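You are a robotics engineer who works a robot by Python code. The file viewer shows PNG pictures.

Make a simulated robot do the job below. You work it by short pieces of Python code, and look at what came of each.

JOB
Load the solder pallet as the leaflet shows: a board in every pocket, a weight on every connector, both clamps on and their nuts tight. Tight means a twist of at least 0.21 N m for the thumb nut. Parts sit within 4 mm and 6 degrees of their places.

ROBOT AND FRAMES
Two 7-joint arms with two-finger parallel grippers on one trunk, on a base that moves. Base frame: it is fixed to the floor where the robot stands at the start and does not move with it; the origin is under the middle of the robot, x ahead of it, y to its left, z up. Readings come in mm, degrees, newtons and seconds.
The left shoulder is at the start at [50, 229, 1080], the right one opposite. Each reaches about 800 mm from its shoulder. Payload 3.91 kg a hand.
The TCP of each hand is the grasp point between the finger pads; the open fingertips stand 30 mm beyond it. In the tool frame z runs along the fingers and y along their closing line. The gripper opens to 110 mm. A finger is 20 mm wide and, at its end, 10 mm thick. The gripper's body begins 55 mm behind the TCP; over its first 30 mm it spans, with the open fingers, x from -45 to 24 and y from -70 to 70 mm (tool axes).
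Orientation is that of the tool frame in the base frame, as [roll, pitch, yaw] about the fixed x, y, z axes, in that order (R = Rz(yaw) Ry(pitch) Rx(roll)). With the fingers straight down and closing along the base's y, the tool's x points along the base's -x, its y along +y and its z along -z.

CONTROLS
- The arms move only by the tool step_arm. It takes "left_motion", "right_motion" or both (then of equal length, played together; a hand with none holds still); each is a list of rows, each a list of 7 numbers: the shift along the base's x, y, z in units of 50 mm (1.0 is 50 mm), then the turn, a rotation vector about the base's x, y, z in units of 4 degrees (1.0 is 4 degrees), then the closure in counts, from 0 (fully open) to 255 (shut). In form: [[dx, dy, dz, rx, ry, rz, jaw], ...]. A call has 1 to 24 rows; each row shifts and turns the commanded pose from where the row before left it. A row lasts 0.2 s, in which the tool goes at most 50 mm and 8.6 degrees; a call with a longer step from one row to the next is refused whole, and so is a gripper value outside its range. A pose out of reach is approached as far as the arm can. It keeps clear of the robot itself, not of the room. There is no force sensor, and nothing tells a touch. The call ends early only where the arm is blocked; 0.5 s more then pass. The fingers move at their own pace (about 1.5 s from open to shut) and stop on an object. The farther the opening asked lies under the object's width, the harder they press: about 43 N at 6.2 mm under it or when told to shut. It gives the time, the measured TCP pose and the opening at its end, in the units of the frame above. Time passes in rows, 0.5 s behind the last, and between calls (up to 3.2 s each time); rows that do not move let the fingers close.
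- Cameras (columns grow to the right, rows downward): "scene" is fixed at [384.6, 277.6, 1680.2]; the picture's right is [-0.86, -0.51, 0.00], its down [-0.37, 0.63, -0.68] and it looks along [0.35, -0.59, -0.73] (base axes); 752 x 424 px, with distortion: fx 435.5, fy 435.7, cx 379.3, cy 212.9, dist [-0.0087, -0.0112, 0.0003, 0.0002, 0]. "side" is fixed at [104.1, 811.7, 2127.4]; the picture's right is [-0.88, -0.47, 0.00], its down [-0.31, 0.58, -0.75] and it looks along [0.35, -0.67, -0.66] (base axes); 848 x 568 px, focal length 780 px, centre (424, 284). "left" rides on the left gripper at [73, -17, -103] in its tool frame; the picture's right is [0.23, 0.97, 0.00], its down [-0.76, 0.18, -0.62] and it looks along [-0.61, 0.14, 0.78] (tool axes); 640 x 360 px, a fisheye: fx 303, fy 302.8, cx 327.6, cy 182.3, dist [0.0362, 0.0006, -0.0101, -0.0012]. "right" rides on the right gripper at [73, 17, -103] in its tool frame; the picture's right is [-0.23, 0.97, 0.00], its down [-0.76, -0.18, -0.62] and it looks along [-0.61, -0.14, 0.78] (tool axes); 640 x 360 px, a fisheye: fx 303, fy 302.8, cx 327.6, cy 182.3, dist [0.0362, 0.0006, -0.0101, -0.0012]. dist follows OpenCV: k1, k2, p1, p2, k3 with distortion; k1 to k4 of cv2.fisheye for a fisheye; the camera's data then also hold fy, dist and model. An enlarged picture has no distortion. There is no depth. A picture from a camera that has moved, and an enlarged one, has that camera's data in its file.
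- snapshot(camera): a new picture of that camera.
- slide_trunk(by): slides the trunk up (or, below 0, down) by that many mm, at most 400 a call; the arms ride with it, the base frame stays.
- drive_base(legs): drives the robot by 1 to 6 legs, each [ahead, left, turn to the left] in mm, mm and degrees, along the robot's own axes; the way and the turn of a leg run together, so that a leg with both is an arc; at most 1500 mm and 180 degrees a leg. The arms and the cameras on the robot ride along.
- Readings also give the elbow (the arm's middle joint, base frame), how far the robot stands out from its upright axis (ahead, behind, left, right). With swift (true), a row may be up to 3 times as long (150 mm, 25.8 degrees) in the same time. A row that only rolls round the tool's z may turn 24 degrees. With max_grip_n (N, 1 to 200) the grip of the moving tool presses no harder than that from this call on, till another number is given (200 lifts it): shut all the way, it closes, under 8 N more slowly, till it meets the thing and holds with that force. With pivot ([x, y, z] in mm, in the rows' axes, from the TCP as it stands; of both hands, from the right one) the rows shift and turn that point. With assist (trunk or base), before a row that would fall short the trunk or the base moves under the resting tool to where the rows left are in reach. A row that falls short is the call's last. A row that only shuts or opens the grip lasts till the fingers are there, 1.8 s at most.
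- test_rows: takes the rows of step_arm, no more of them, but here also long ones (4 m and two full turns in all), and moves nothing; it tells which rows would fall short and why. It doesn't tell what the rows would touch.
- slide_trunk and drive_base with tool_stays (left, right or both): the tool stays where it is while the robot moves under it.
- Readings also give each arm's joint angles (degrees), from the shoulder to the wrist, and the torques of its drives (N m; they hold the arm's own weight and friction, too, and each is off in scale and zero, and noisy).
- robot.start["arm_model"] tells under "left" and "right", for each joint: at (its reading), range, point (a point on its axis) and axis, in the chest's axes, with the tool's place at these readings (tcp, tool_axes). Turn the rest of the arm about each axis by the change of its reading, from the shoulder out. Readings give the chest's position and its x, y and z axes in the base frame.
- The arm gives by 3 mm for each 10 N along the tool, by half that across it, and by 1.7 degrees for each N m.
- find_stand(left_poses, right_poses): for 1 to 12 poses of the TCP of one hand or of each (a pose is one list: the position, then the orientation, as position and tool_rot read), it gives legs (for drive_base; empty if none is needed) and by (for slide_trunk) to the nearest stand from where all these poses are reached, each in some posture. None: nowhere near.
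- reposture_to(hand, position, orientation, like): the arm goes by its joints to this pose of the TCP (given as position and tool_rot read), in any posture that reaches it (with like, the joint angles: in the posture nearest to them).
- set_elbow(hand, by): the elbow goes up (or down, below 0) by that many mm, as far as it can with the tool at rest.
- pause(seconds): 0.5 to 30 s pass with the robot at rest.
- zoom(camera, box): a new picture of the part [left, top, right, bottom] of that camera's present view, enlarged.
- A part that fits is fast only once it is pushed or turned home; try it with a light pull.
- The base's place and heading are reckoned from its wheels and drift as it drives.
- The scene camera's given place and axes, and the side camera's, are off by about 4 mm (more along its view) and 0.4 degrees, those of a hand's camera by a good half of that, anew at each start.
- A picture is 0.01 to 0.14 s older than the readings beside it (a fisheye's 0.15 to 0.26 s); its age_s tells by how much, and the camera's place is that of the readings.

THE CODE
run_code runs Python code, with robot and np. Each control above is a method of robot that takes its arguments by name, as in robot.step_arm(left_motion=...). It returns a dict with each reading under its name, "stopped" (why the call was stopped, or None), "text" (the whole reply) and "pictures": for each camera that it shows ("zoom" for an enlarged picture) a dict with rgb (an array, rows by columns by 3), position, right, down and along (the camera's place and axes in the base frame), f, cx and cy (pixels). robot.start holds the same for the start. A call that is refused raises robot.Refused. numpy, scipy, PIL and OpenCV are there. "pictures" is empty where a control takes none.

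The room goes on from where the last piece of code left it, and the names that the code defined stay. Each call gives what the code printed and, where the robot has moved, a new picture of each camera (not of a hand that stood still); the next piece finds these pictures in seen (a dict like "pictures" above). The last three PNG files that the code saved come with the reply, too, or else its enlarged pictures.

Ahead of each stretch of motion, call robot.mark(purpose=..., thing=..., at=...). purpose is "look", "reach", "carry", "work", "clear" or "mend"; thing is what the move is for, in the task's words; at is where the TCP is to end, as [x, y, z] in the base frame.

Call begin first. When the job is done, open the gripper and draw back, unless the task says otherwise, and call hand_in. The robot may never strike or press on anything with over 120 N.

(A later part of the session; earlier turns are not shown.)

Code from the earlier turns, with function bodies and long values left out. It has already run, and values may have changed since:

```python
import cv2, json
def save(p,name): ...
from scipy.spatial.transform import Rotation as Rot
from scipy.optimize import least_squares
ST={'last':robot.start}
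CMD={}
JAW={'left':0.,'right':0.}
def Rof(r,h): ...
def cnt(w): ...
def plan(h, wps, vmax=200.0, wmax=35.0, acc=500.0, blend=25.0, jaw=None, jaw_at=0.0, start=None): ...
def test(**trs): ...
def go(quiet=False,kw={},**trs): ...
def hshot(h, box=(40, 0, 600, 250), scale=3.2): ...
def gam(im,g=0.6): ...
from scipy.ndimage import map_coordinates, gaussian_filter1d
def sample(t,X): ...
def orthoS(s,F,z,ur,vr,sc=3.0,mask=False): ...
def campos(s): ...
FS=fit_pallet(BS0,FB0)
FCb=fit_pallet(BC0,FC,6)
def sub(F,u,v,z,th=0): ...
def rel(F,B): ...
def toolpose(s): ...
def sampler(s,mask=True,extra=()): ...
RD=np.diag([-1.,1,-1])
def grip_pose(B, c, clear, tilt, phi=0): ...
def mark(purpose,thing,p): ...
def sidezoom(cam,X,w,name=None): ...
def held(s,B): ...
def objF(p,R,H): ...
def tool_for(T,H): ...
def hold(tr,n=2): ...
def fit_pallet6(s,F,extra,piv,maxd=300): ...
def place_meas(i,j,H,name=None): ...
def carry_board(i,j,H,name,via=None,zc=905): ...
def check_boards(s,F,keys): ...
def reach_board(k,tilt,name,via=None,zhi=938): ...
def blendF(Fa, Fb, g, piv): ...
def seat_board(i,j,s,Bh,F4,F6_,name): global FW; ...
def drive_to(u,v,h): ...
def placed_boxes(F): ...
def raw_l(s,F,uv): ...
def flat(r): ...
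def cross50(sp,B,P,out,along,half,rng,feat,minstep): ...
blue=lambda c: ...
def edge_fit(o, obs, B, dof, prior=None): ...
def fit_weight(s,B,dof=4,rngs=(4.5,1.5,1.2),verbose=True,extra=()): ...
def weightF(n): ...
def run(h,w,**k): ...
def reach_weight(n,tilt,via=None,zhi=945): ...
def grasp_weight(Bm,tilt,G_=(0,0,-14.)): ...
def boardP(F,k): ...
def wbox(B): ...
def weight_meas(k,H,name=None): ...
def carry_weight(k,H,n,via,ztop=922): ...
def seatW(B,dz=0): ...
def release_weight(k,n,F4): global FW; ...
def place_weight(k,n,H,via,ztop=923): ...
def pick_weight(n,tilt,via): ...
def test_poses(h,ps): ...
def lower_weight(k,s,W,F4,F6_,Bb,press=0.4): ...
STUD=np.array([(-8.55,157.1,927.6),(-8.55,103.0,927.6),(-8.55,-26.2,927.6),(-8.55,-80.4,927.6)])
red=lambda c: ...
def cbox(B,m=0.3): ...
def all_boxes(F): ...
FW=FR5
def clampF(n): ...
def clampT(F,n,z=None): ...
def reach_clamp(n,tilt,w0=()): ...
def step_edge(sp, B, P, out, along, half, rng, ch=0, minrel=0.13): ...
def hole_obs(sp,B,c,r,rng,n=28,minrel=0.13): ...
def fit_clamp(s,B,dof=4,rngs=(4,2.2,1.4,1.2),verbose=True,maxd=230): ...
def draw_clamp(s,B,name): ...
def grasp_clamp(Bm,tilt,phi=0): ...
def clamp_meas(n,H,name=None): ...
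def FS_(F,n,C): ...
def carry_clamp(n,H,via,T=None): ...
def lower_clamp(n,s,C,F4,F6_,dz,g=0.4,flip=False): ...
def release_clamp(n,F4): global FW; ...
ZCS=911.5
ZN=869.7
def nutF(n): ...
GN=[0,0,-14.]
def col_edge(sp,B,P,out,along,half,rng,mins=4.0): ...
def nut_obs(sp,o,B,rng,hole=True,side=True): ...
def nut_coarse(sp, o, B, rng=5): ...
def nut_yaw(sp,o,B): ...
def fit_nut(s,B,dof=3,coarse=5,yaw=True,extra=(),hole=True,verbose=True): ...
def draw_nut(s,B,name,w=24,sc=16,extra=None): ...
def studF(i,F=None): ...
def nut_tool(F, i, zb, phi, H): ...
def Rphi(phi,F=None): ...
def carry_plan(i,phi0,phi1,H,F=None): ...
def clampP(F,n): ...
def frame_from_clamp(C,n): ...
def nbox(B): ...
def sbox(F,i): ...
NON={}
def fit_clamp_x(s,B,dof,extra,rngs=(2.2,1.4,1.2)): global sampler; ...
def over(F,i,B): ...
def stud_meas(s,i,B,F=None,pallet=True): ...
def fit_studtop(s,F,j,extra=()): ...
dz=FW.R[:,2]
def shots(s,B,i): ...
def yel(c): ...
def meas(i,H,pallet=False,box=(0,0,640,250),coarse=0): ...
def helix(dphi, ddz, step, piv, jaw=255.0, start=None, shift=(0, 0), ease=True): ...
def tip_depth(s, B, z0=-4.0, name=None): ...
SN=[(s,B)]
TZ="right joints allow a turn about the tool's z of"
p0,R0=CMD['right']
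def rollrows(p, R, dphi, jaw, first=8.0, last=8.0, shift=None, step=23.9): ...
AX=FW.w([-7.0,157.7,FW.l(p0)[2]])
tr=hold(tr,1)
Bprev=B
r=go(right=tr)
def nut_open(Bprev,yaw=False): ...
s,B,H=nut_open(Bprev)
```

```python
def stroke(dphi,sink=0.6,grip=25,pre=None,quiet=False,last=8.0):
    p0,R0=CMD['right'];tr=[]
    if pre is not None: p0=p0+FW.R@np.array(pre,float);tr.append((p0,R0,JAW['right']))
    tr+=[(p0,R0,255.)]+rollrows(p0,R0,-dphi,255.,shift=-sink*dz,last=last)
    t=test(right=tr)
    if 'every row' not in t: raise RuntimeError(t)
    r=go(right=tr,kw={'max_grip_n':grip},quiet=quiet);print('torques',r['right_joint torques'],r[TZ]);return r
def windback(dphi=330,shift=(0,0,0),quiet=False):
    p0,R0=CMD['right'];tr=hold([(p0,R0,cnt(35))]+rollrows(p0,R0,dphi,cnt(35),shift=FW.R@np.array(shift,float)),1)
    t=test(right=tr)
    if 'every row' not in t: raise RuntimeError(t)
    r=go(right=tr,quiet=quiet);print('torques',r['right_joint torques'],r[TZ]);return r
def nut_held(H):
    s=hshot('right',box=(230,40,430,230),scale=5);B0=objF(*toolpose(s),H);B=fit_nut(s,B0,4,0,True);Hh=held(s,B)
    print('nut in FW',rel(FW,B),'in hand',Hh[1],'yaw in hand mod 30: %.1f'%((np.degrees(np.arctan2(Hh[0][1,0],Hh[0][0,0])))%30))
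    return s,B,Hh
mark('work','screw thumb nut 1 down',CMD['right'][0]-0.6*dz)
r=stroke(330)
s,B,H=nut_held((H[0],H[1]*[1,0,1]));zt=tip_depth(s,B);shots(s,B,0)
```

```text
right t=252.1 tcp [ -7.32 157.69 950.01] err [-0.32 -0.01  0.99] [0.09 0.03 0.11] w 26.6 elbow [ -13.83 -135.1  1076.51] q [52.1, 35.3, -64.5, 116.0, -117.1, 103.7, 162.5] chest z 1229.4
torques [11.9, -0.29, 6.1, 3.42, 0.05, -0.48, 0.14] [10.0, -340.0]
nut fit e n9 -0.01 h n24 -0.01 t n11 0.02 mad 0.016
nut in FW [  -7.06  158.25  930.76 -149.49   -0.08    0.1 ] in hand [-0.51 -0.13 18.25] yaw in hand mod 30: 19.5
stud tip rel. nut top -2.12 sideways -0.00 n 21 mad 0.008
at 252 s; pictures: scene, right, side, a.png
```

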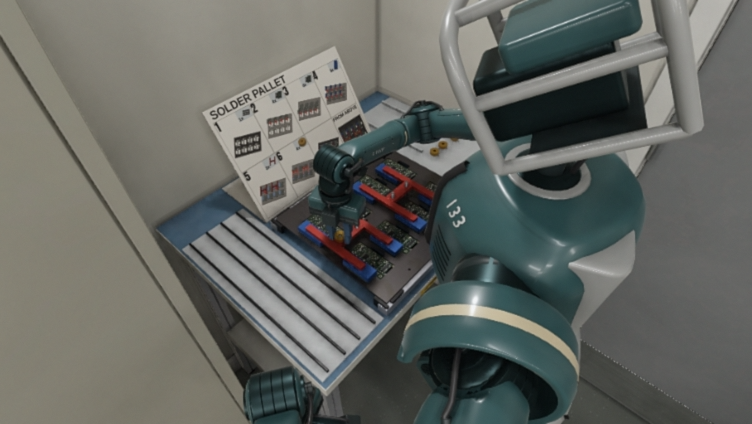

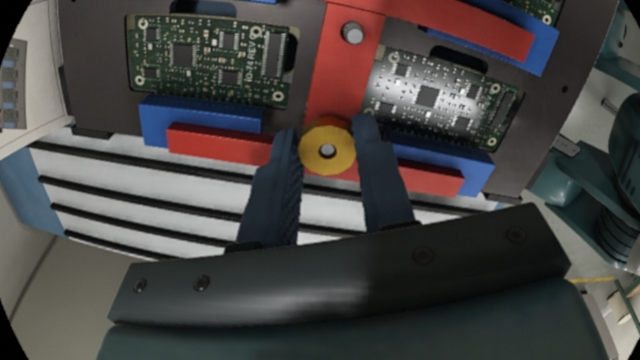

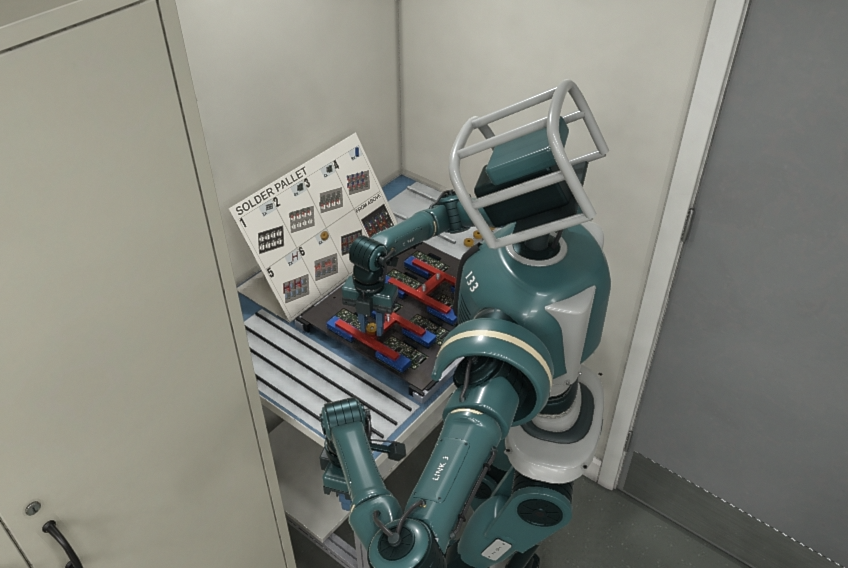

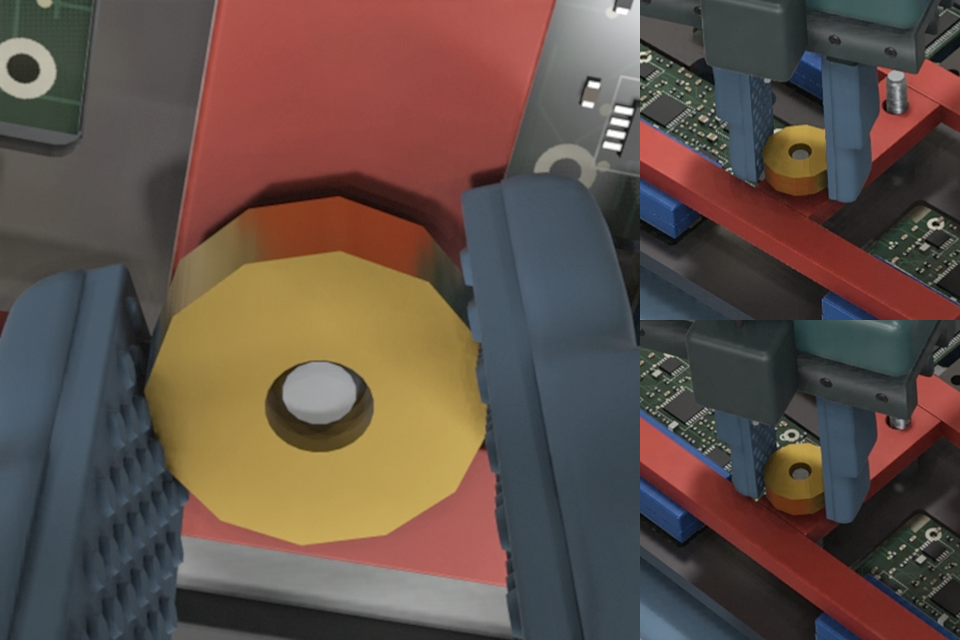

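```python
for k in range(2):
    mark('work','screw thumb nut 1 down',CMD['right'][0]-1.0*dz)
    r=windback(330,(0,0.15,-0.4))
    r=stroke(330)
    s,B,H=nut_held(H);zt=tip_depth(s,B)
shots(s,B,0)
```

```text
right t=256.1 tcp [ -7.26 157.9  949.71] err [-0.26  0.05  1.09] [0.33 0.15 0.11] w 34.6 elbow [  24.53 -139.81 1179.41] q [78.6, 39.3, -95.3, 115.9, -103.4, 82.4, -160.1] chest z 1229.2
torques [11.75, 0.12, 5.16, 1.7, -0.03, -0.13, 0.07] [340.0, -10.0]
right t=260.1 tcp [ -8.1  156.94 947.41] err [-1.1  -0.91 -0.61] [ 0.06  0.13 -0.09] w 27.0 elbow [ -12.39 -137.99 1080.71] q [52.9, 35.5, -65.8, 115.8, -116.7, 102.8, 162.8] chest z 1227.7
torques [13.77, 0.59, 6.99, 2.62, -0.58, -0.11, 0.16] [10.0, -340.0]
nut fit e n10 0.01 h n24 -0.01 t n11 0.00 mad 0.007
nut in FW [  -6.91  157.88  930.36 -149.68   -0.08    0.17] in hand [-0.   -0.09 17.66] yaw in hand mod 30: 19.7
stud tip rel. nut top -0.92 sideways 0.00 n 21 mad 0.010
right t=264.1 tcp [ -9.36 157.72 947.31] err [-2.36 -0.28 -0.31] [ 0.3  -0.05  0.21] w 34.8 elbow [  23.98 -137.88 1180.71] q [79.3, 39.2, -95.6, 116.2, -103.2, 82.4, -159.9] chest z 1227.7
torques [12.28, 1.1, 5.36, 1.68, -0.09, -0.06, 0.19] [340.0, -10.0]
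right t=268.3 tcp [ -7.08 156.92 947.81] err [-0.08 -1.08  0.79] [ 0.35 -0.09  0.01] w 25.1 elbow [ -11.04 -138.15 1080.51] q [52.9, 35.6, -65.9, 115.8, -116.7, 102.4, 162.8] chest z 1230.6
torques [11.48, 1.1, 5.49, 2.86, -0.27, -0.1, 0.11] [10.0, -340.0]
nut fit e n9 -0.00 h n24 -0.01 t n10 -0.00 mad 0.007
nut in FW [  -6.82  157.85  928.34 -151.51   -0.07    0.02] in hand [ 0.25 -0.13 18.68] yaw in hand mod 30: 21.5
stud tip rel. nut top 0.24 sideways -0.00 n 21 mad 0.012
at 268 s; pictures: scene, side, a.png
```

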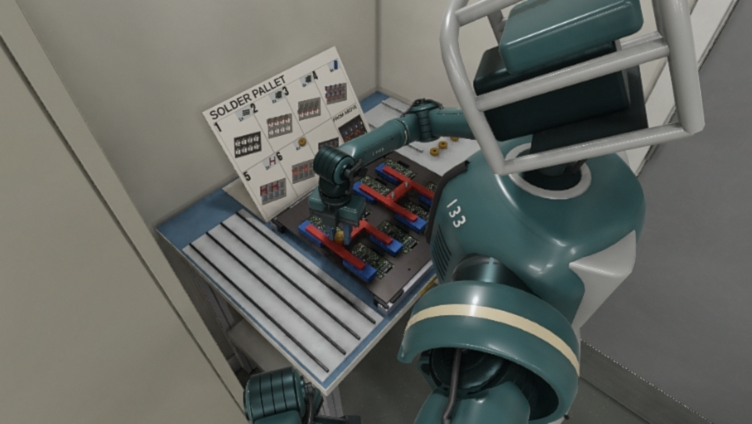

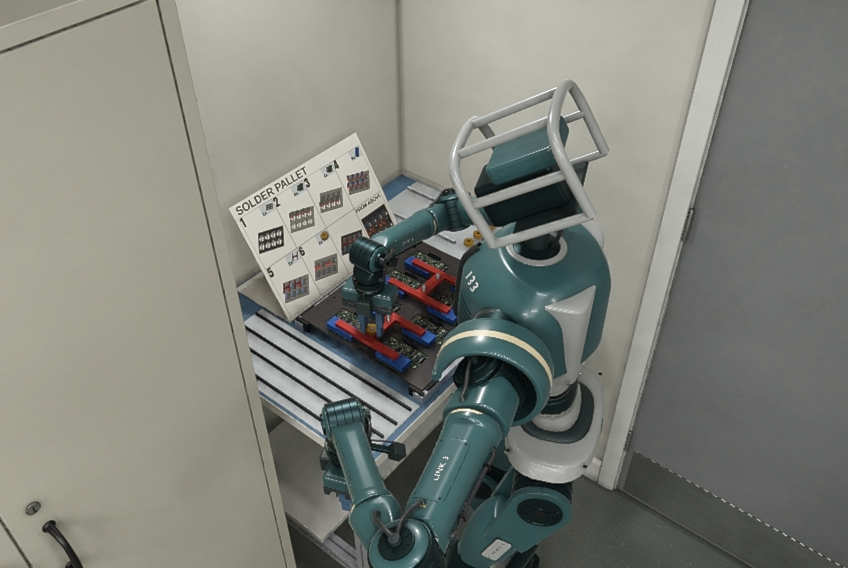

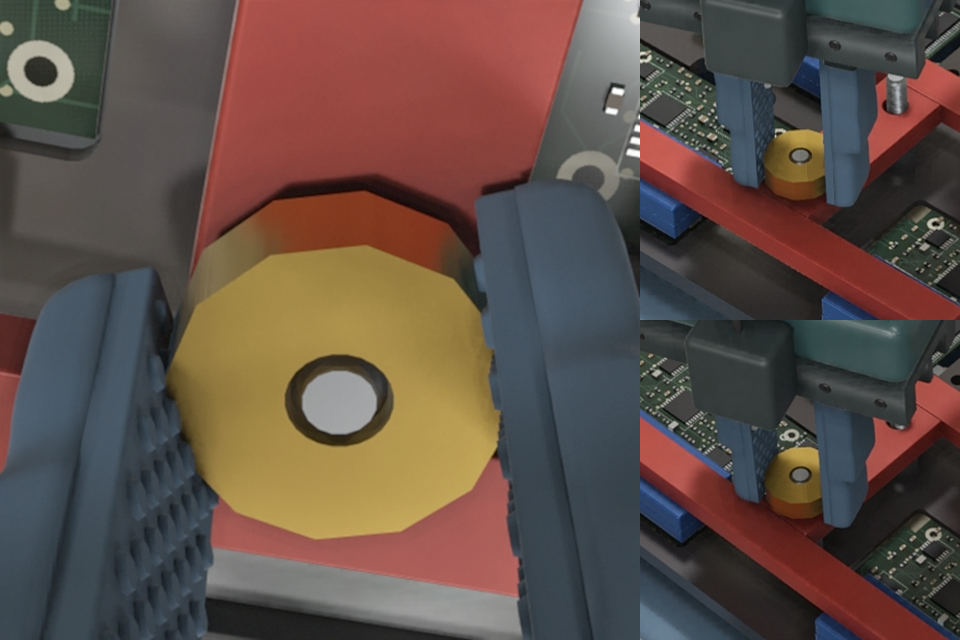

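```python
def tip_depth(s,B,name=None,lo=-7,hi=4.0):
    sp=sampler(s,True);o=campos(s);ol=B.l(o);a0=np.arctan2(-ol[1],-ol[0]);k=np.hypot(ol[0],ol[1])/ol[2]
    grey=lambda c:c[...,2]/(c.sum(-1)+10)
    best=[]
    for z in np.arange(lo,hi,0.05):
        aa=a0+np.radians(np.linspace(-50,50,21));N=np.c_[np.cos(aa),np.sin(aa),0*aa]
        X=np.stack([N*2.8,N*3.15])+[0,0,z];c,ok=sp(B.w(X));best.append((z,np.median(c[0].sum(-1)-c[1].sum(-1)) if ok.all() else 0,np.median(grey(c[0]))))
    b=np.array(best);sc=gaussian_filter1d(b[:,1]*(b[:,2]>0.24),2);i=int(np.argmax(sc));z=b[i,0];Bz=sub(B,0,0,z)
    obs=[]
    for a in a0+np.radians(np.linspace(-75,75,21)):
        N=np.array([np.cos(a),np.sin(a),0]);e=col_edge(sp,Bz,N*2.97,N,[-N[1],N[0],0],0.2,0.35,4)
        if e is not None: obs.append((a-a0,e))
    if len(obs)<6: print('tip not found');return None
    A=np.array(obs);Mx=np.c_[np.cos(A[:,0]),np.sin(A[:,0])];so=least_squares(lambda x:Mx@x-A[:,1],np.zeros(2),loss='soft_l1',f_scale=0.03)
    z+=so.x[0]/k
    print('stud tip rel. nut top %.2f'%z,'sideways %.2f'%so.x[1],'n',len(A),'mad %.3f'%np.median(abs(so.fun)))
    return z
mark('work','screw thumb nut 1 down',CMD['right'][0]-1.0*dz)
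r=windback(330,(0.1,0.0,-0.5))
r=stroke(330)
s,B,H=nut_held(H);zt=tip_depth(s,B,lo=-1)
shots(s,B,0)
```

```text
right t=272.4 tcp [ -6.97 157.45 946.31] err [-0.07 -0.55 -0.21] [0.03 0.2  0.21] w 34.8 elbow [  27.58 -139.26 1180.91] q [79.0, 39.0, -95.9, 115.5, -103.2, 82.1, -160.3] chest z 1231.1
torques [12.33, -0.02, 5.34, 1.53, 0.05, 0.05, 0.08] [340.0, -10.0]
right t=276.6 tcp [ -8.62 155.93 946.01] err [-1.72 -2.07  0.09] [ 0.07 -0.19  0.51] w 27.2 elbow [ -12.73 -136.12 1080.11] q [53.4, 35.8, -66.4, 115.8, -116.5, 102.2, 162.5] chest z 1228.1
torques [12.29, 0.87, 5.23, 1.87, -0.5, -0.44, 0.27] [10.0, -340.0]
nut fit e n11 0.01 h n24 -0.01 t n11 0.00 mad 0.007
nut in FW [  -6.87  158.15  927.82 -137.06   -0.11    0.34] in hand [-0.18 -0.04 18.1 ] yaw in hand mod 30: 7.5
stud tip rel. nut top 0.75 sideways 0.02 n 21 mad 0.010
at 277 s; pictures: scene, side, a.png
```

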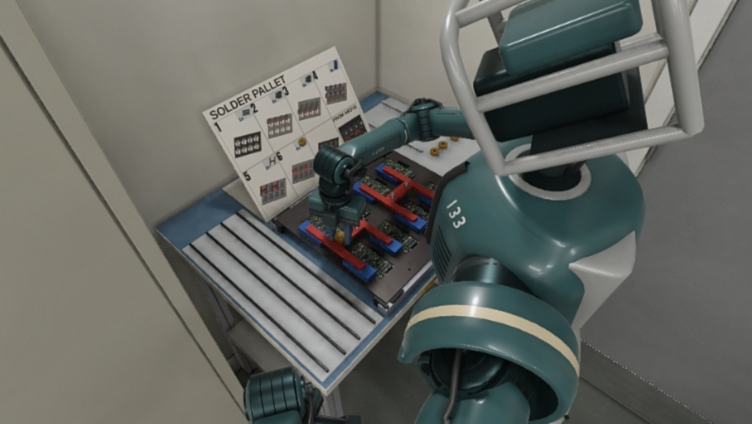

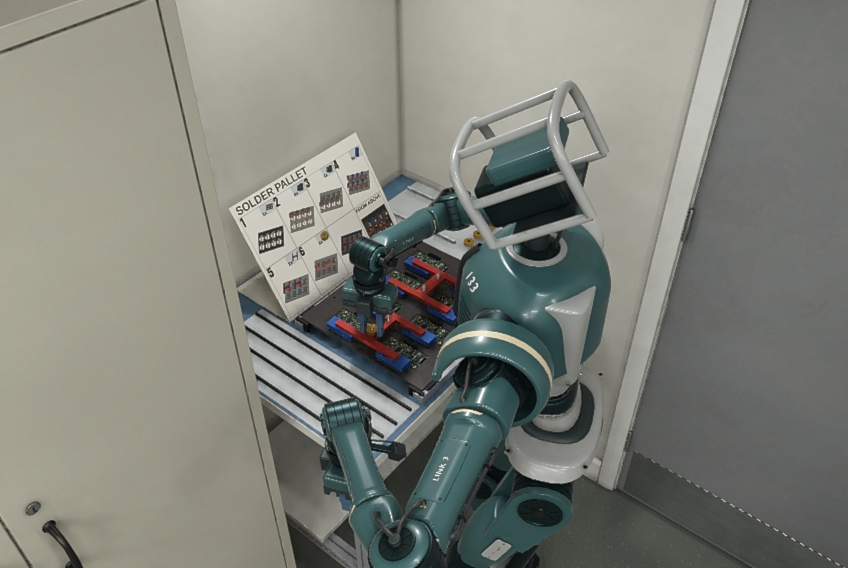

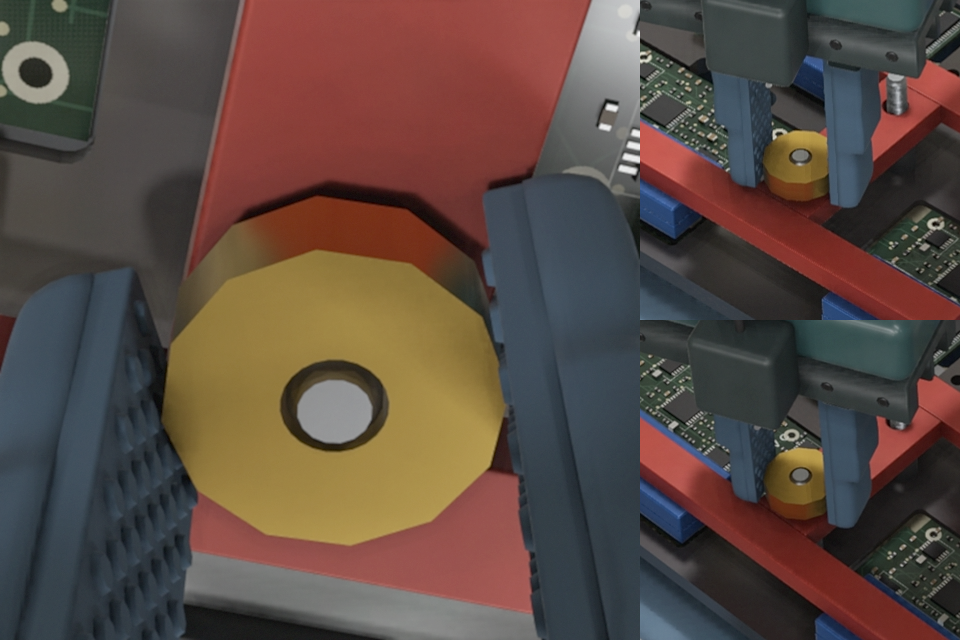

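```python
y0=rel(FW,B)[3]
p0,R0=CMD['right']
tr=[(p0,R0,255.)]*2+[(p0,Rot.from_rotvec(dz*np.radians(-a)).as_matrix()@R0,255.) for a in (3.5,7.0)]
print(test(right=tr))
mark('work','tighten thumb nut 1',p0)
r=go(right=tr,kw={'max_grip_n':43});print('torques',r['right_joint torques'],r[TZ])
s,B,H=nut_held(H);zt=tip_depth(s,B,lo=-1);print('nut turned',(rel(FW,B)[3]-y0+15)%30-15)
shots(s,B,0)
```

```text
every row is in reach
right t=277.8 tcp [ -8.1  158.05 946.91] err [-1.2   0.05  0.99] [-0.22  0.05  0.51] w 26.5 elbow [ -13.74 -134.48 1077.01] q [52.7, 35.2, -65.5, 115.5, -116.8, 103.2, 169.3] chest z 1228.0
torques [11.77, 0.75, 6.11, 1.95, -0.6, -0.34, 0.4] [10.0, -350.0]
nut fit e n10 0.01 h n24 -0.01 t n11 -0.00 mad 0.007
nut in FW [  -6.76  157.57  927.78 -132.12    0.2     0.23] in hand [ 0.4  -0.08 18.14] yaw in hand mod 30: 25.7
stud tip rel. nut top 0.74 sideways 0.01 n 21 mad 0.012
nut turned 4.9395537970450505
at 278 s; pictures: scene, right, side, a.png
```

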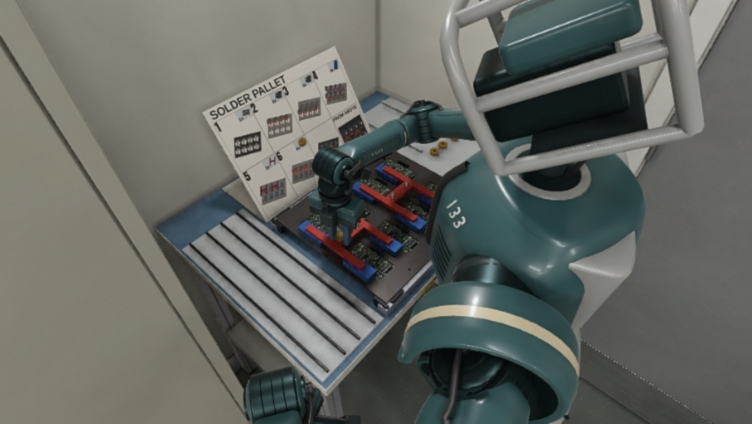

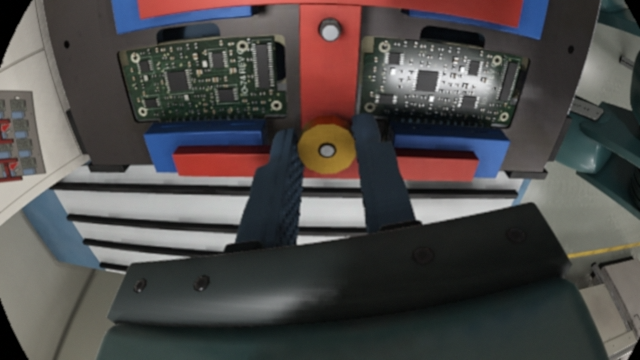

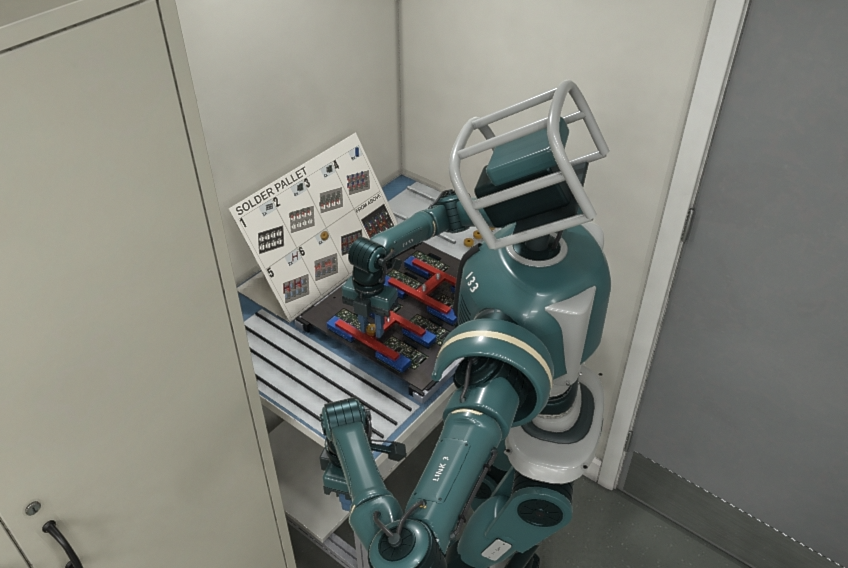

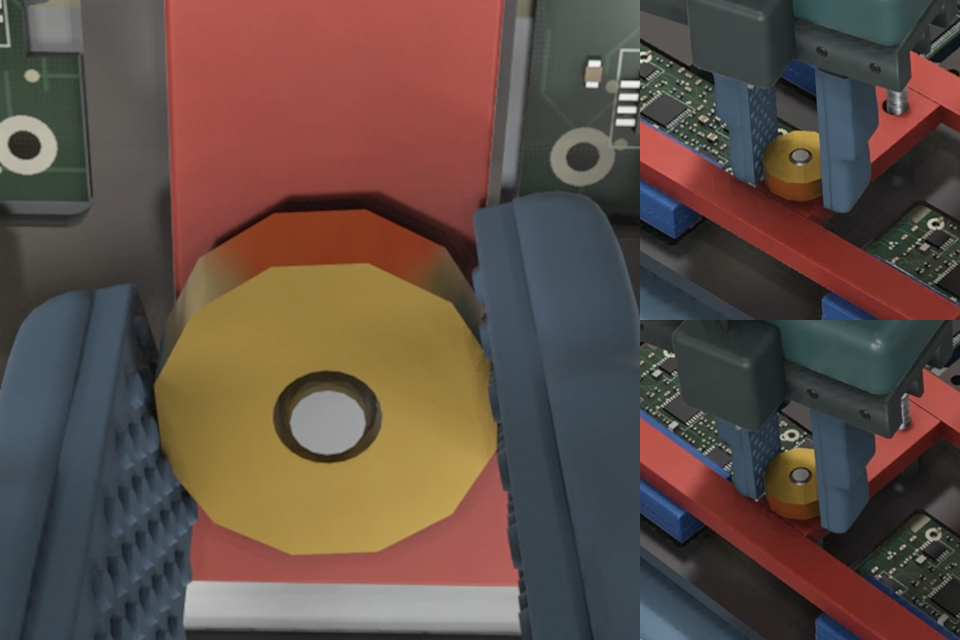

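```python
def side_nut(i,ztop,cams=('side','scene'),name=None):
    out=[];ims=[]
    for cam in cams:
        F_={'side':FS,'scene':FCb}[cam];z=sidezoom(cam,[STUD[i][0],STUD[i][1],ztop],141 if cam=='side' else 125)
        b=sub(F_,*STUD[i][:2],ztop,0);sp=lambda X:sample(z,X);o=campos(z)
        best=None
        for y in np.arange(0,30,5.):
            b1=sub(b,0,0,0,y)
            try:
                for rng in (1.0,0.6):
                    obs=nut_obs(sp,o,b1,rng,True,False);b1,r_=edge_fit(o,obs,b1,3)
            except Exception: continue
            sc=np.mean(np.minimum(abs(r_),0.2))
            if best is None or sc<best[0]: best=(sc,b1)
        e=rel(F_,best[1]);out.append(e[3]%30);print(cam,'yaw mod 30 %.1f'%(e[3]%30),'centre',e[:2]-STUD[i][:2],'score %.3f'%best[0])
        im=gam(orthoS(z,sub(F_,*STUD[i][:2],ztop,0),0,(-22,22),(-22,22),11),0.7).copy()
        for k in range(12):
            a=np.radians(30*k);X=F_.l(best[1].w([13.9*np.cos(a),13.9*np.sin(a),0]))-STUD[i];cv2.circle(im,(int((22-X[1])*11),int((22-X[0])*11)),2,(255,0,0),-1)
        ims.append(im)
    if name: save(np.hstack(ims),name)
    return out
side_nut(0,926.9,name='a.png')
q=robot.snapshot(camera='side');print([k for k in q.keys()])
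def nut_yaw_clamp(s,B,i):
    M=stud_meas(s,i,B,pallet=False);e=rel(M['c6'],B);print('nut yaw vs clamp mod 30: %.2f'%(e[3]%30),'nut top over clamp %.2f'%(e[2]-ZCS));return e[3]%30
s2=hshot('right',box=(0,0,640,250),scale=4);B2=fit_nut(s2,B,4,0,False);nut_yaw_clamp(s2,B2,0)
```

```text
side yaw mod 30 17.6 centre [-0.11  0.14] score 0.066
scene yaw mod 30 17.0 centre [-0.13 -0.04] score 0.078
['stopped', 'text', 'taken', 'pictures']
nut fit e n10 0.01 h n24 -0.02 t n11 -0.00 mad 0.016
clamp fit L-1/0 n6 -0.03 L+1/0 n6 -0.12 c-1/0 n7 -0.17 c+1/0 n8 -0.05 i-1/0 n20 0.04 o-1/0 n11 0.03 o+1/0 n15 0.18 mad 0.092
clamp fit L-1/0 n6 -0.04 L+1/0 n6 -0.10 c-1/0 n6 -0.11 c+1/0 n8 -0.10 hole+1/0 n1 -0.30 i-1/0 n20 0.05 o-1/0 n11 0.02 o+1/0 n15 0.22 mad 0.087
c4 nut over stud (u,v,gap,tilts) [  0.19  -1.78 -14.54   0.2    0.23] stud in FW [ -6.91 159.32 928.36]
c6 nut over stud (u,v,gap,tilts) [  0.13  -1.76 -14.55   0.21   0.32] stud in FW [ -6.85 159.31 928.38]
nut yaw vs clamp mod 30: 18.84 nut top over clamp 15.55
at 278 s; pictures: a.png
```

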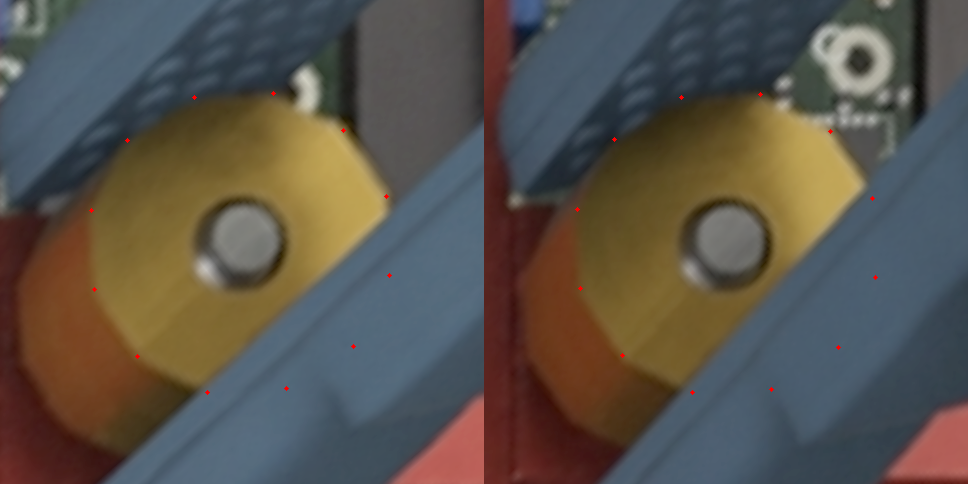

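```python
def phi_now():
    R=FW.R.T@CMD['right'][1]@RD.T;return np.degrees(np.arctan2(R[1,0],R[0,0]))
def torque_read(n=0):
    r=ST['last'];er=np.degrees(Rot.from_matrix(Rof(r,'right')@CMD['right'][1].T).as_rotvec())@dz
    print('j7 torque',r['right_joint torques'][6],'wrist give %.2f deg'%er,'opening',r['right_gripper_width'])
print(phi_now())
p0,R0=CMD['right']
tr=[(p0,R0,cnt(35))]+rollrows(p0,R0,50,cnt(35));R1=tr[-1][1]
tr=hold(tr,1)+[(p0,R1,255.)]+hold([(p0,Rot.from_rotvec(dz*np.radians(-a)).as_matrix()@R1,255.) for a in np.arange(1,7)*6.0],1)
print(len(tr),test(right=tr))
mark('work','tighten thumb nut 1',p0)
r=go(right=tr,kw={'max_grip_n':43});torque_read()
s,B,H=nut_held(H);zt=tip_depth(s,B,lo=-1)
side_nut(0,926.9,name='a.png')
```

```text
103.00000000000051
14 every row is in reach
right t=281.4 tcp [ -8.04 157.76 947.01] err [-1.14 -0.24  1.09] [-0.22 -0.    1.41] w 25.4 elbow [ -10.19 -135.56 1082.31] q [53.8, 35.6, -66.8, 115.6, -116.1, 102.3, 154.9] chest z 1228.1
j7 torque 0.93 wrist give 1.41 deg opening 25.4
nut fit e n9 0.01 h n24 -0.01 t n10 -0.00 mad 0.009
nut in FW [  -6.8   157.91  927.57 -112.31    0.25    0.23] in hand [ 0.06 -0.1  18.35] yaw in hand mod 30: 20.6
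stud tip rel. nut top 0.77 sideways 0.02 n 21 mad 0.009
side yaw mod 30 9.0 centre [-0.13  0.15] score 0.077
scene yaw mod 30 10.2 centre [-0.14  0.02] score 0.078
at 281 s; pictures: scene, right, side, a.png
```

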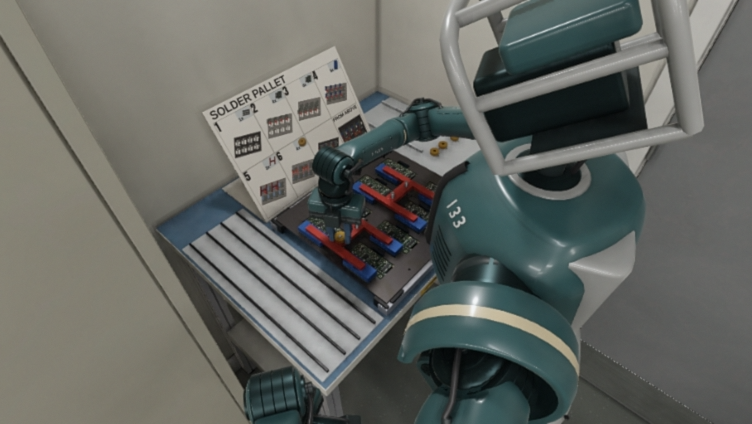

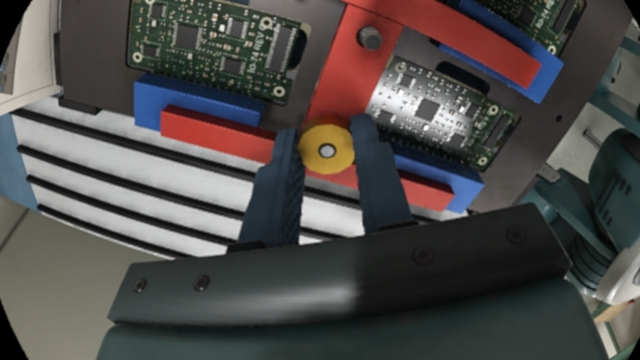

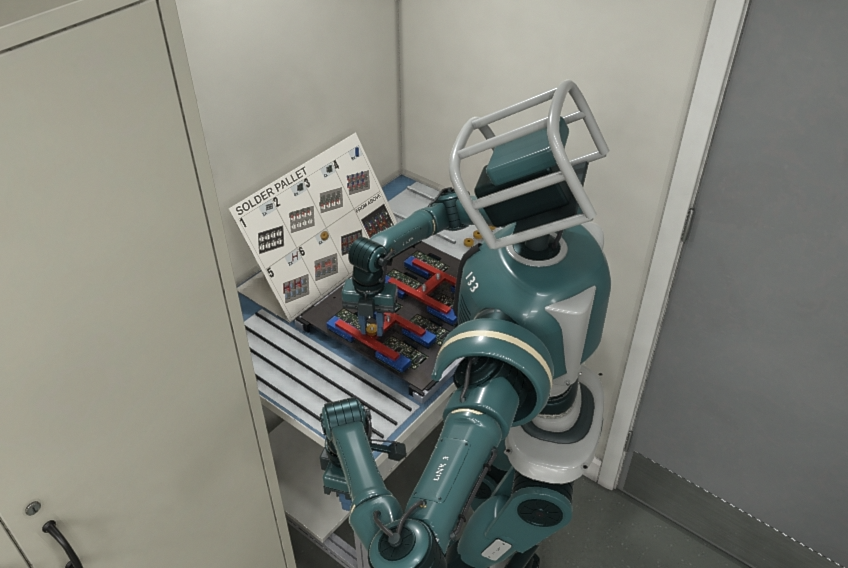

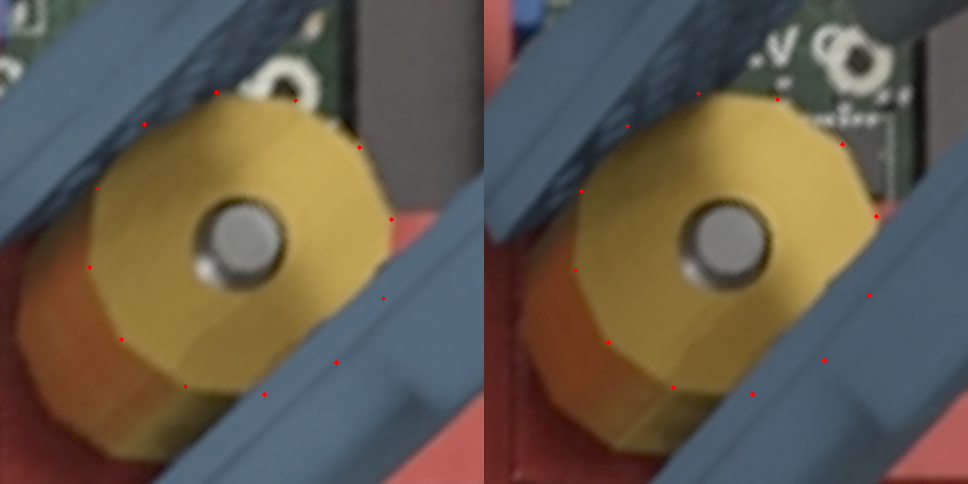

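```python
NON[0]=926.85
NP={1:(49.55,-288.6,-0.1)}
def to_nut_plan(NB,phi0,phi1,jaw):
    p0,R0=CMD['right'];l0=FW.l(p0);pg,Rg=grip_pose(NB,GN,3,0,phi1-rel(FW,NB)[3]);lg=FW.l(pg)
    zt=978.;a=np.r_[l0[:2],zt];vend=-205.;b=np.r_[l0[0]+(lg[0]-l0[0])*0.8,vend,zt]
    ph=lambda x:Rphi(phi0+(phi1-phi0)*x)
    w=[(FW.w(a),R0),(FW.w((a+b)/2+[0,0,4]),ph(0.48)),(FW.w(b),ph(0.96)),(FW.w(lg+[0,0,50]),Rg),(FW.w(lg+[0,0,26]),Rg)]
    tr=plan('right',w,vmax=230,wmax=42,acc=600,blend=18,jaw=jaw)
    tr2=hold(plan('right',[(FW.w(lg+[0,0,16]),Rg)],vmax=30,acc=150,start=tr[-1][:2],jaw=jaw))
    return tr,tr2,pg
NB=sub(FW,NP[1][0],NP[1][1],ZN,NP[1][2])
tr,tr2,pg=to_nut_plan(NB,phi_now()-360,-75.1,cnt(37))
def lst(tr,off=(0,0,30)):
    p,R=CMD['right'];mx=0
    for t in tr:
        R_=FW.R.T@t[1]@RD.T;mx=max(mx,np.degrees(Rot.from_matrix(t[1]@R.T).magnitude()));R=t[1]
        print(np.round(FW.l(t[0]+t[1]@np.array(off))).astype(int),'%.0f'%np.degrees(np.arctan2(R_[1,0],R_[0,0])),end=' | ')
    print('\n',len(tr),'max turn/row %.2f'%mx)
lst(tr);print(test_poses('right',[t[:2] for t in tr[::2]+tr2[-1:]]))
```

```text
[ -7 158 927] 117 | [ -6 152 948] 119 | [ -4 134 949] 128 | [ -2 116 949] 136 | [  1  97 949] 144 | [  3  79 950] 152 | [  5  60 950] 160 | [  8  42 951] 169 | [ 10  24 951] 177 | [ 12   5 951] -175 | [ 14 -13 952] -167 | [ 17 -32 952] -159 | [ 19 -50 951] -151 | [ 21 -69 951] -142 | [ 24 -87 951] -134 | [  26 -105  950] -126 | [  28 -124  950] -118 | [  30 -142  949] -110 | [  33 -161  949] -101 | [  35 -179  949] -93 | [  37 -198  948] -85 | [  42 -229  937] -80 | [  47 -269  918] -77 | [  50 -289  896] -75 | [  50 -289  885] -75 | 
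 25 max turn/row 8.18
every row is in reach
at 281 s; pictures: scene, side
```

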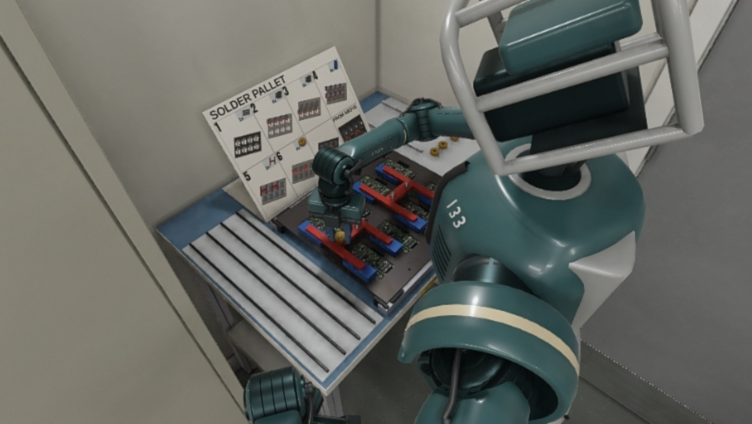

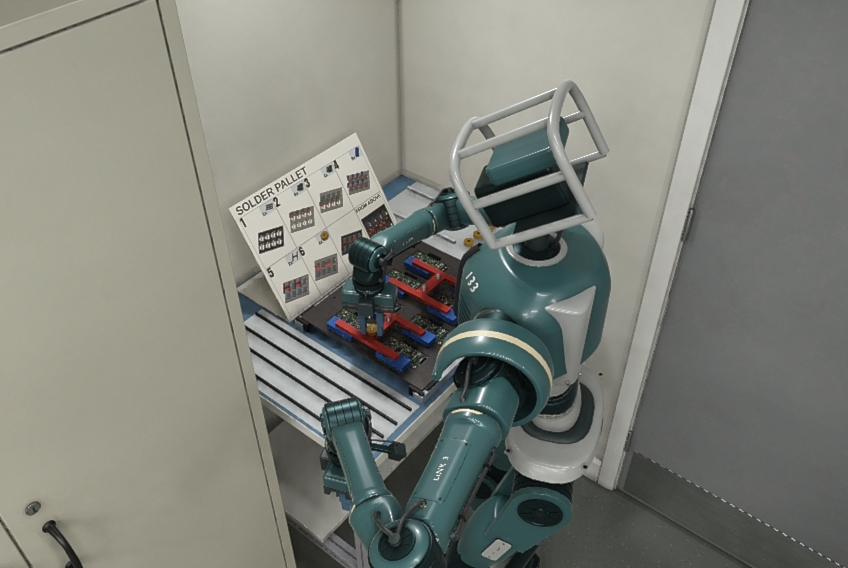

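```python
def release_lift(thing,jaw=37,up=27):
    p0,R0=CMD['right'];tr=[(p0,R0,cnt(jaw)),(p0+dz*up*0.35,R0,cnt(jaw)),(p0+dz*up,R0,cnt(jaw))]
    mark('clear',thing,tr[-1][0]);return go(right=tr,quiet=True)
def to_nut_plan(NB,phi0,phi1,jaw,vend=-205.):
    p0,R0=CMD['right'];l0=FW.l(p0);pg,Rg=grip_pose(NB,GN,3,0,phi1-rel(FW,NB)[3]);lg=FW.l(pg)
    zt=978.;b=np.r_[l0[0]+(lg[0]-l0[0])*0.8,vend,zt]
    ph=lambda x:Rphi(phi0+(phi1-phi0)*x)
    w=[(FW.w((l0+b)/2+[0,0,7]),ph(0.48)),(FW.w(b),ph(0.96)),(FW.w(lg+[0,0,50]),Rg),(FW.w(lg+[0,0,26]),Rg)]
    tr=plan('right',w,vmax=230,wmax=42,acc=600,blend=18,jaw=jaw)
    tr2=hold(plan('right',[(FW.w(lg+[0,0,16]),Rg)],vmax=30,acc=150,start=tr[-1][:2],jaw=jaw))
    return tr,tr2,pg
ph0=phi_now()-360
r=release_lift('thumb nut 1')
side_nut(0,926.9,name='b.png')
tr,tr2,pg=to_nut_plan(NB,ph0,-75.1,cnt(37));lst(tr)
t=test(right=tr);print(t)
if 'every row' in t and len(tr)<=24:
    mark('reach','thumb nut 2',pg)
    go(right=tr,quiet=True);r=go(right=tr2)
    s=hshot('right',box=(200,0,460,250),scale=5)
    B=fit_nut(s,NB,4);print(rel(FW,B));draw_nut(s,B,'a.png')
    b=fit_nut(s,sub(FW,49.5,-331,ZN),4);print(rel(FW,b))
```

```text
side yaw mod 30 8.9 centre [-0.12  0.14] score 0.064
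scene yaw mod 30 7.9 centre [-0.09 -0.02] score 0.077
[ -6 153 943] 119 | [ -5 139 944] 126 | [ -2 120 945] 134 | [  0 102 946] 142 | [  2  83 947] 150 | [  5  64 948] 159 | [  7  46 949] 167 | [  9  27 950] 175 | [ 12   8 951] -177 | [ 14 -10 952] -168 | [ 16 -29 952] -160 | [ 19 -48 952] -152 | [ 21 -66 951] -143 | [ 23 -85 951] -135 | [  26 -103  950] -127 | [  28 -122  950] -119 | [  30 -141  950] -110 | [  33 -159  949] -102 | [  35 -178  949] -94 | [  37 -197  948] -85 | [  41 -228  937] -80 | [  47 -268  918] -77 | [  50 -289  896] -75 | [  50 -289  885] -75 | 
 24 max turn/row 8.28
every row is in reach
right t=288.9 tcp [  48.2  -289.5   905.51] err [-1.35 -0.9   0.81] [-0.1  -0.03  0.01] w 37.2 elbow [-188.86 -361.38 1271.11] q [42.7, 103.3, -78.1, 102.6, -87.2, 54.3, -83.3] chest z 1226.1
nut fit e n18 -0.00 h n24 0.01 t n12 -0.00 mad 0.006
[  51.14 -286.26  870.      0.01    0.      0.  ]
nut fit e n18 -0.01 h n24 0.01 t n14 0.00 mad 0.009
[  51.13 -328.98  869.91   -0.08    0.      0.  ]
at 289 s; pictures: scene, right, side, b.png, a.png
```

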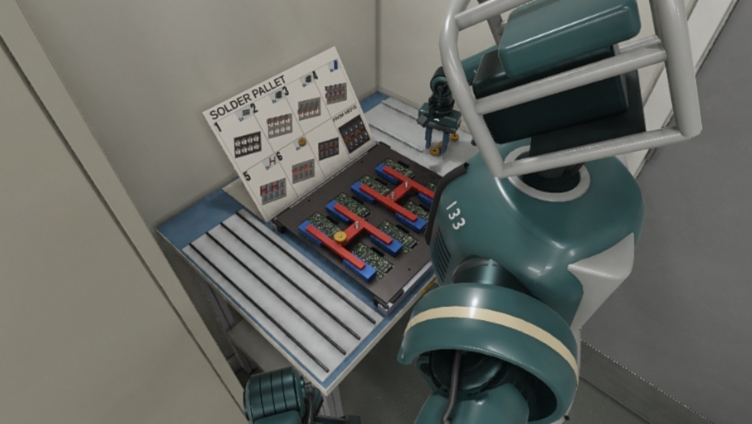

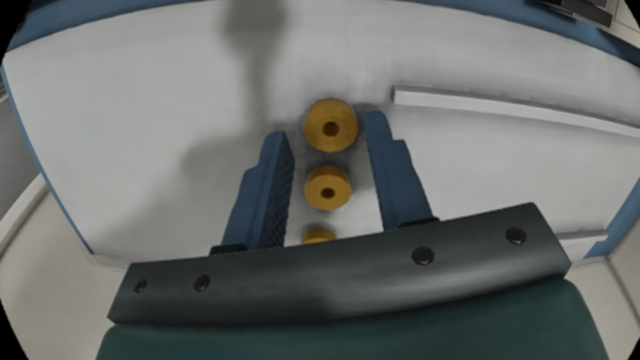

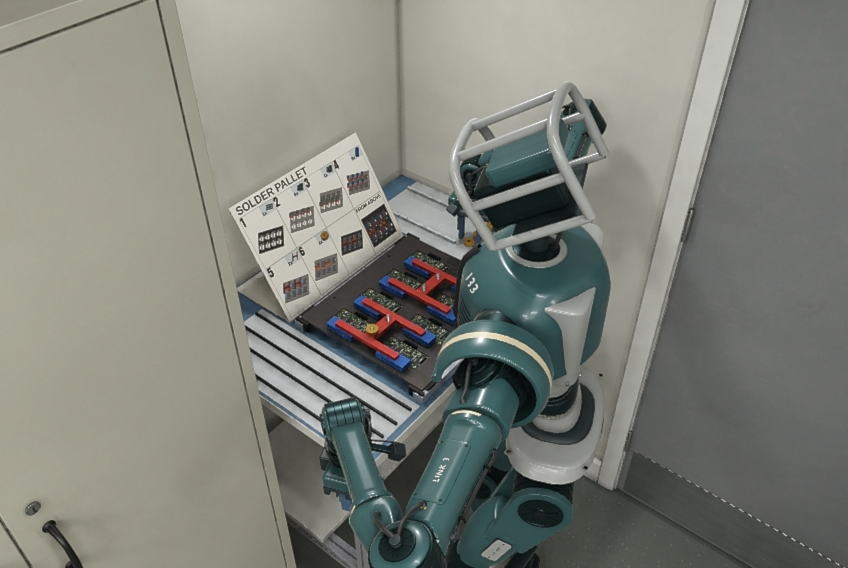

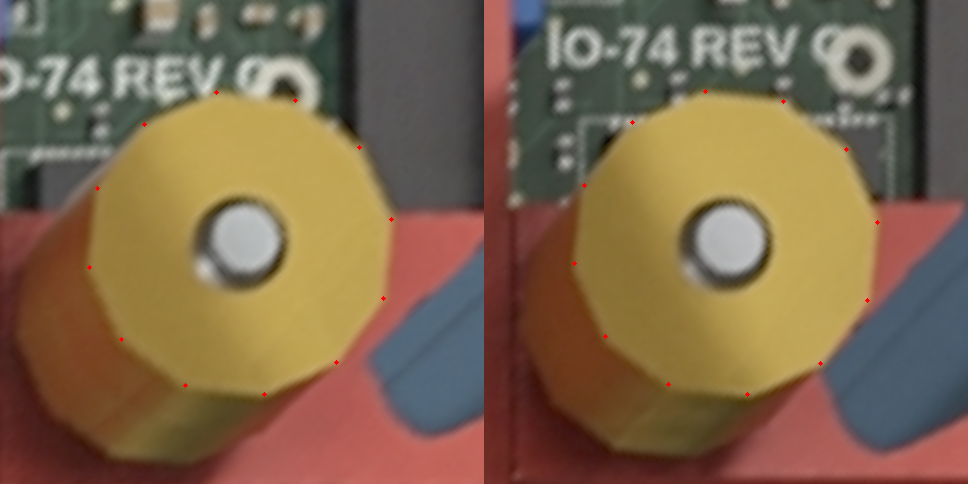

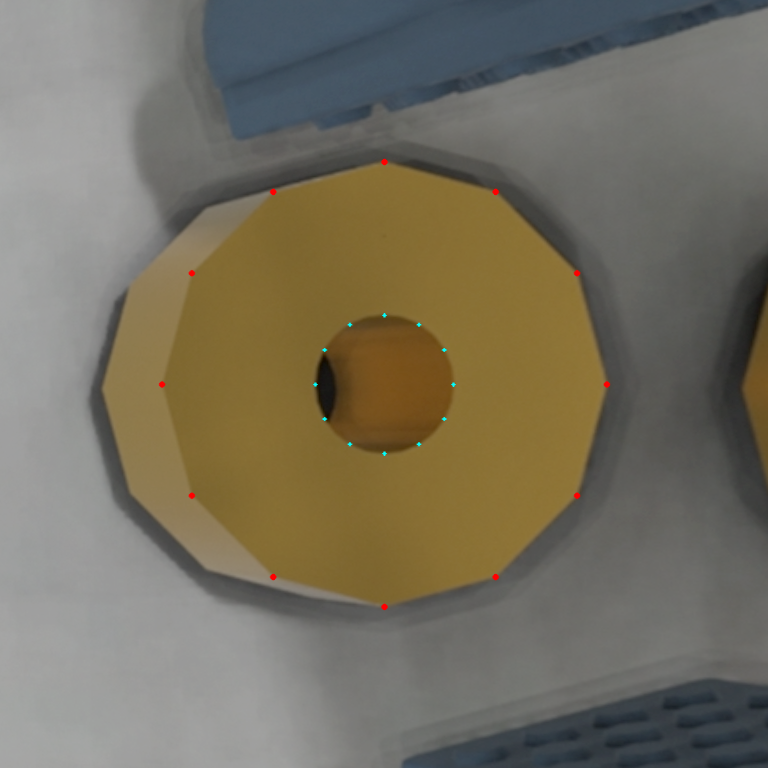

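```python
def grip_nut(n,NB,Bm,phi,g=0.6):
    e0=rel(FW,NB);e1=rel(FW,Bm);c=e0+(e1-e0)*g;T=sub(FW,c[0],c[1],ZN,e1[3])
    p,R=grip_pose(T,GN,2.6,0,phi)
    mark('reach','thumb nut %d'%(n+1),p)
    tr=hold(plan('right',[(p,R)],vmax=50,acc=200),1)+[(p,R,255.)]
    r=go(right=tr,kw={'max_grip_n':25})
    s=hshot('right',box=(200,0,460,250),scale=5)
    B=fit_nut(s,T,4,2.5,True);H=held(s,B);print(rel(FW,B),'in hand',H[1],'yaw in hand',np.degrees(np.arctan2(H[0][1,0],H[0][0,0]))%30)
    draw_nut(s,B,'a.png');return s,B,H
s,B,H=grip_nut(1,NB,B,-75)
```

```text
right t=290.8 tcp [  50.19 -289.24  888.81] err [-0.32 -2.04  0.51] [-0.17 -0.15 -0.11] w 25.8 elbow [-180.73 -358.58 1263.51] q [41.6, 101.2, -79.2, 101.1, -88.1, 52.2, -82.8] chest z 1226.1
nut fit e n9 0.00 h n24 0.01 t n9 -0.02 mad 0.012
[  50.07 -285.85  870.53   -0.85    0.      0.  ] in hand [ 1.48 -0.1  17.77] yaw in hand 15.820849519145327
at 291 s; pictures: scene, right, side, a.png
```

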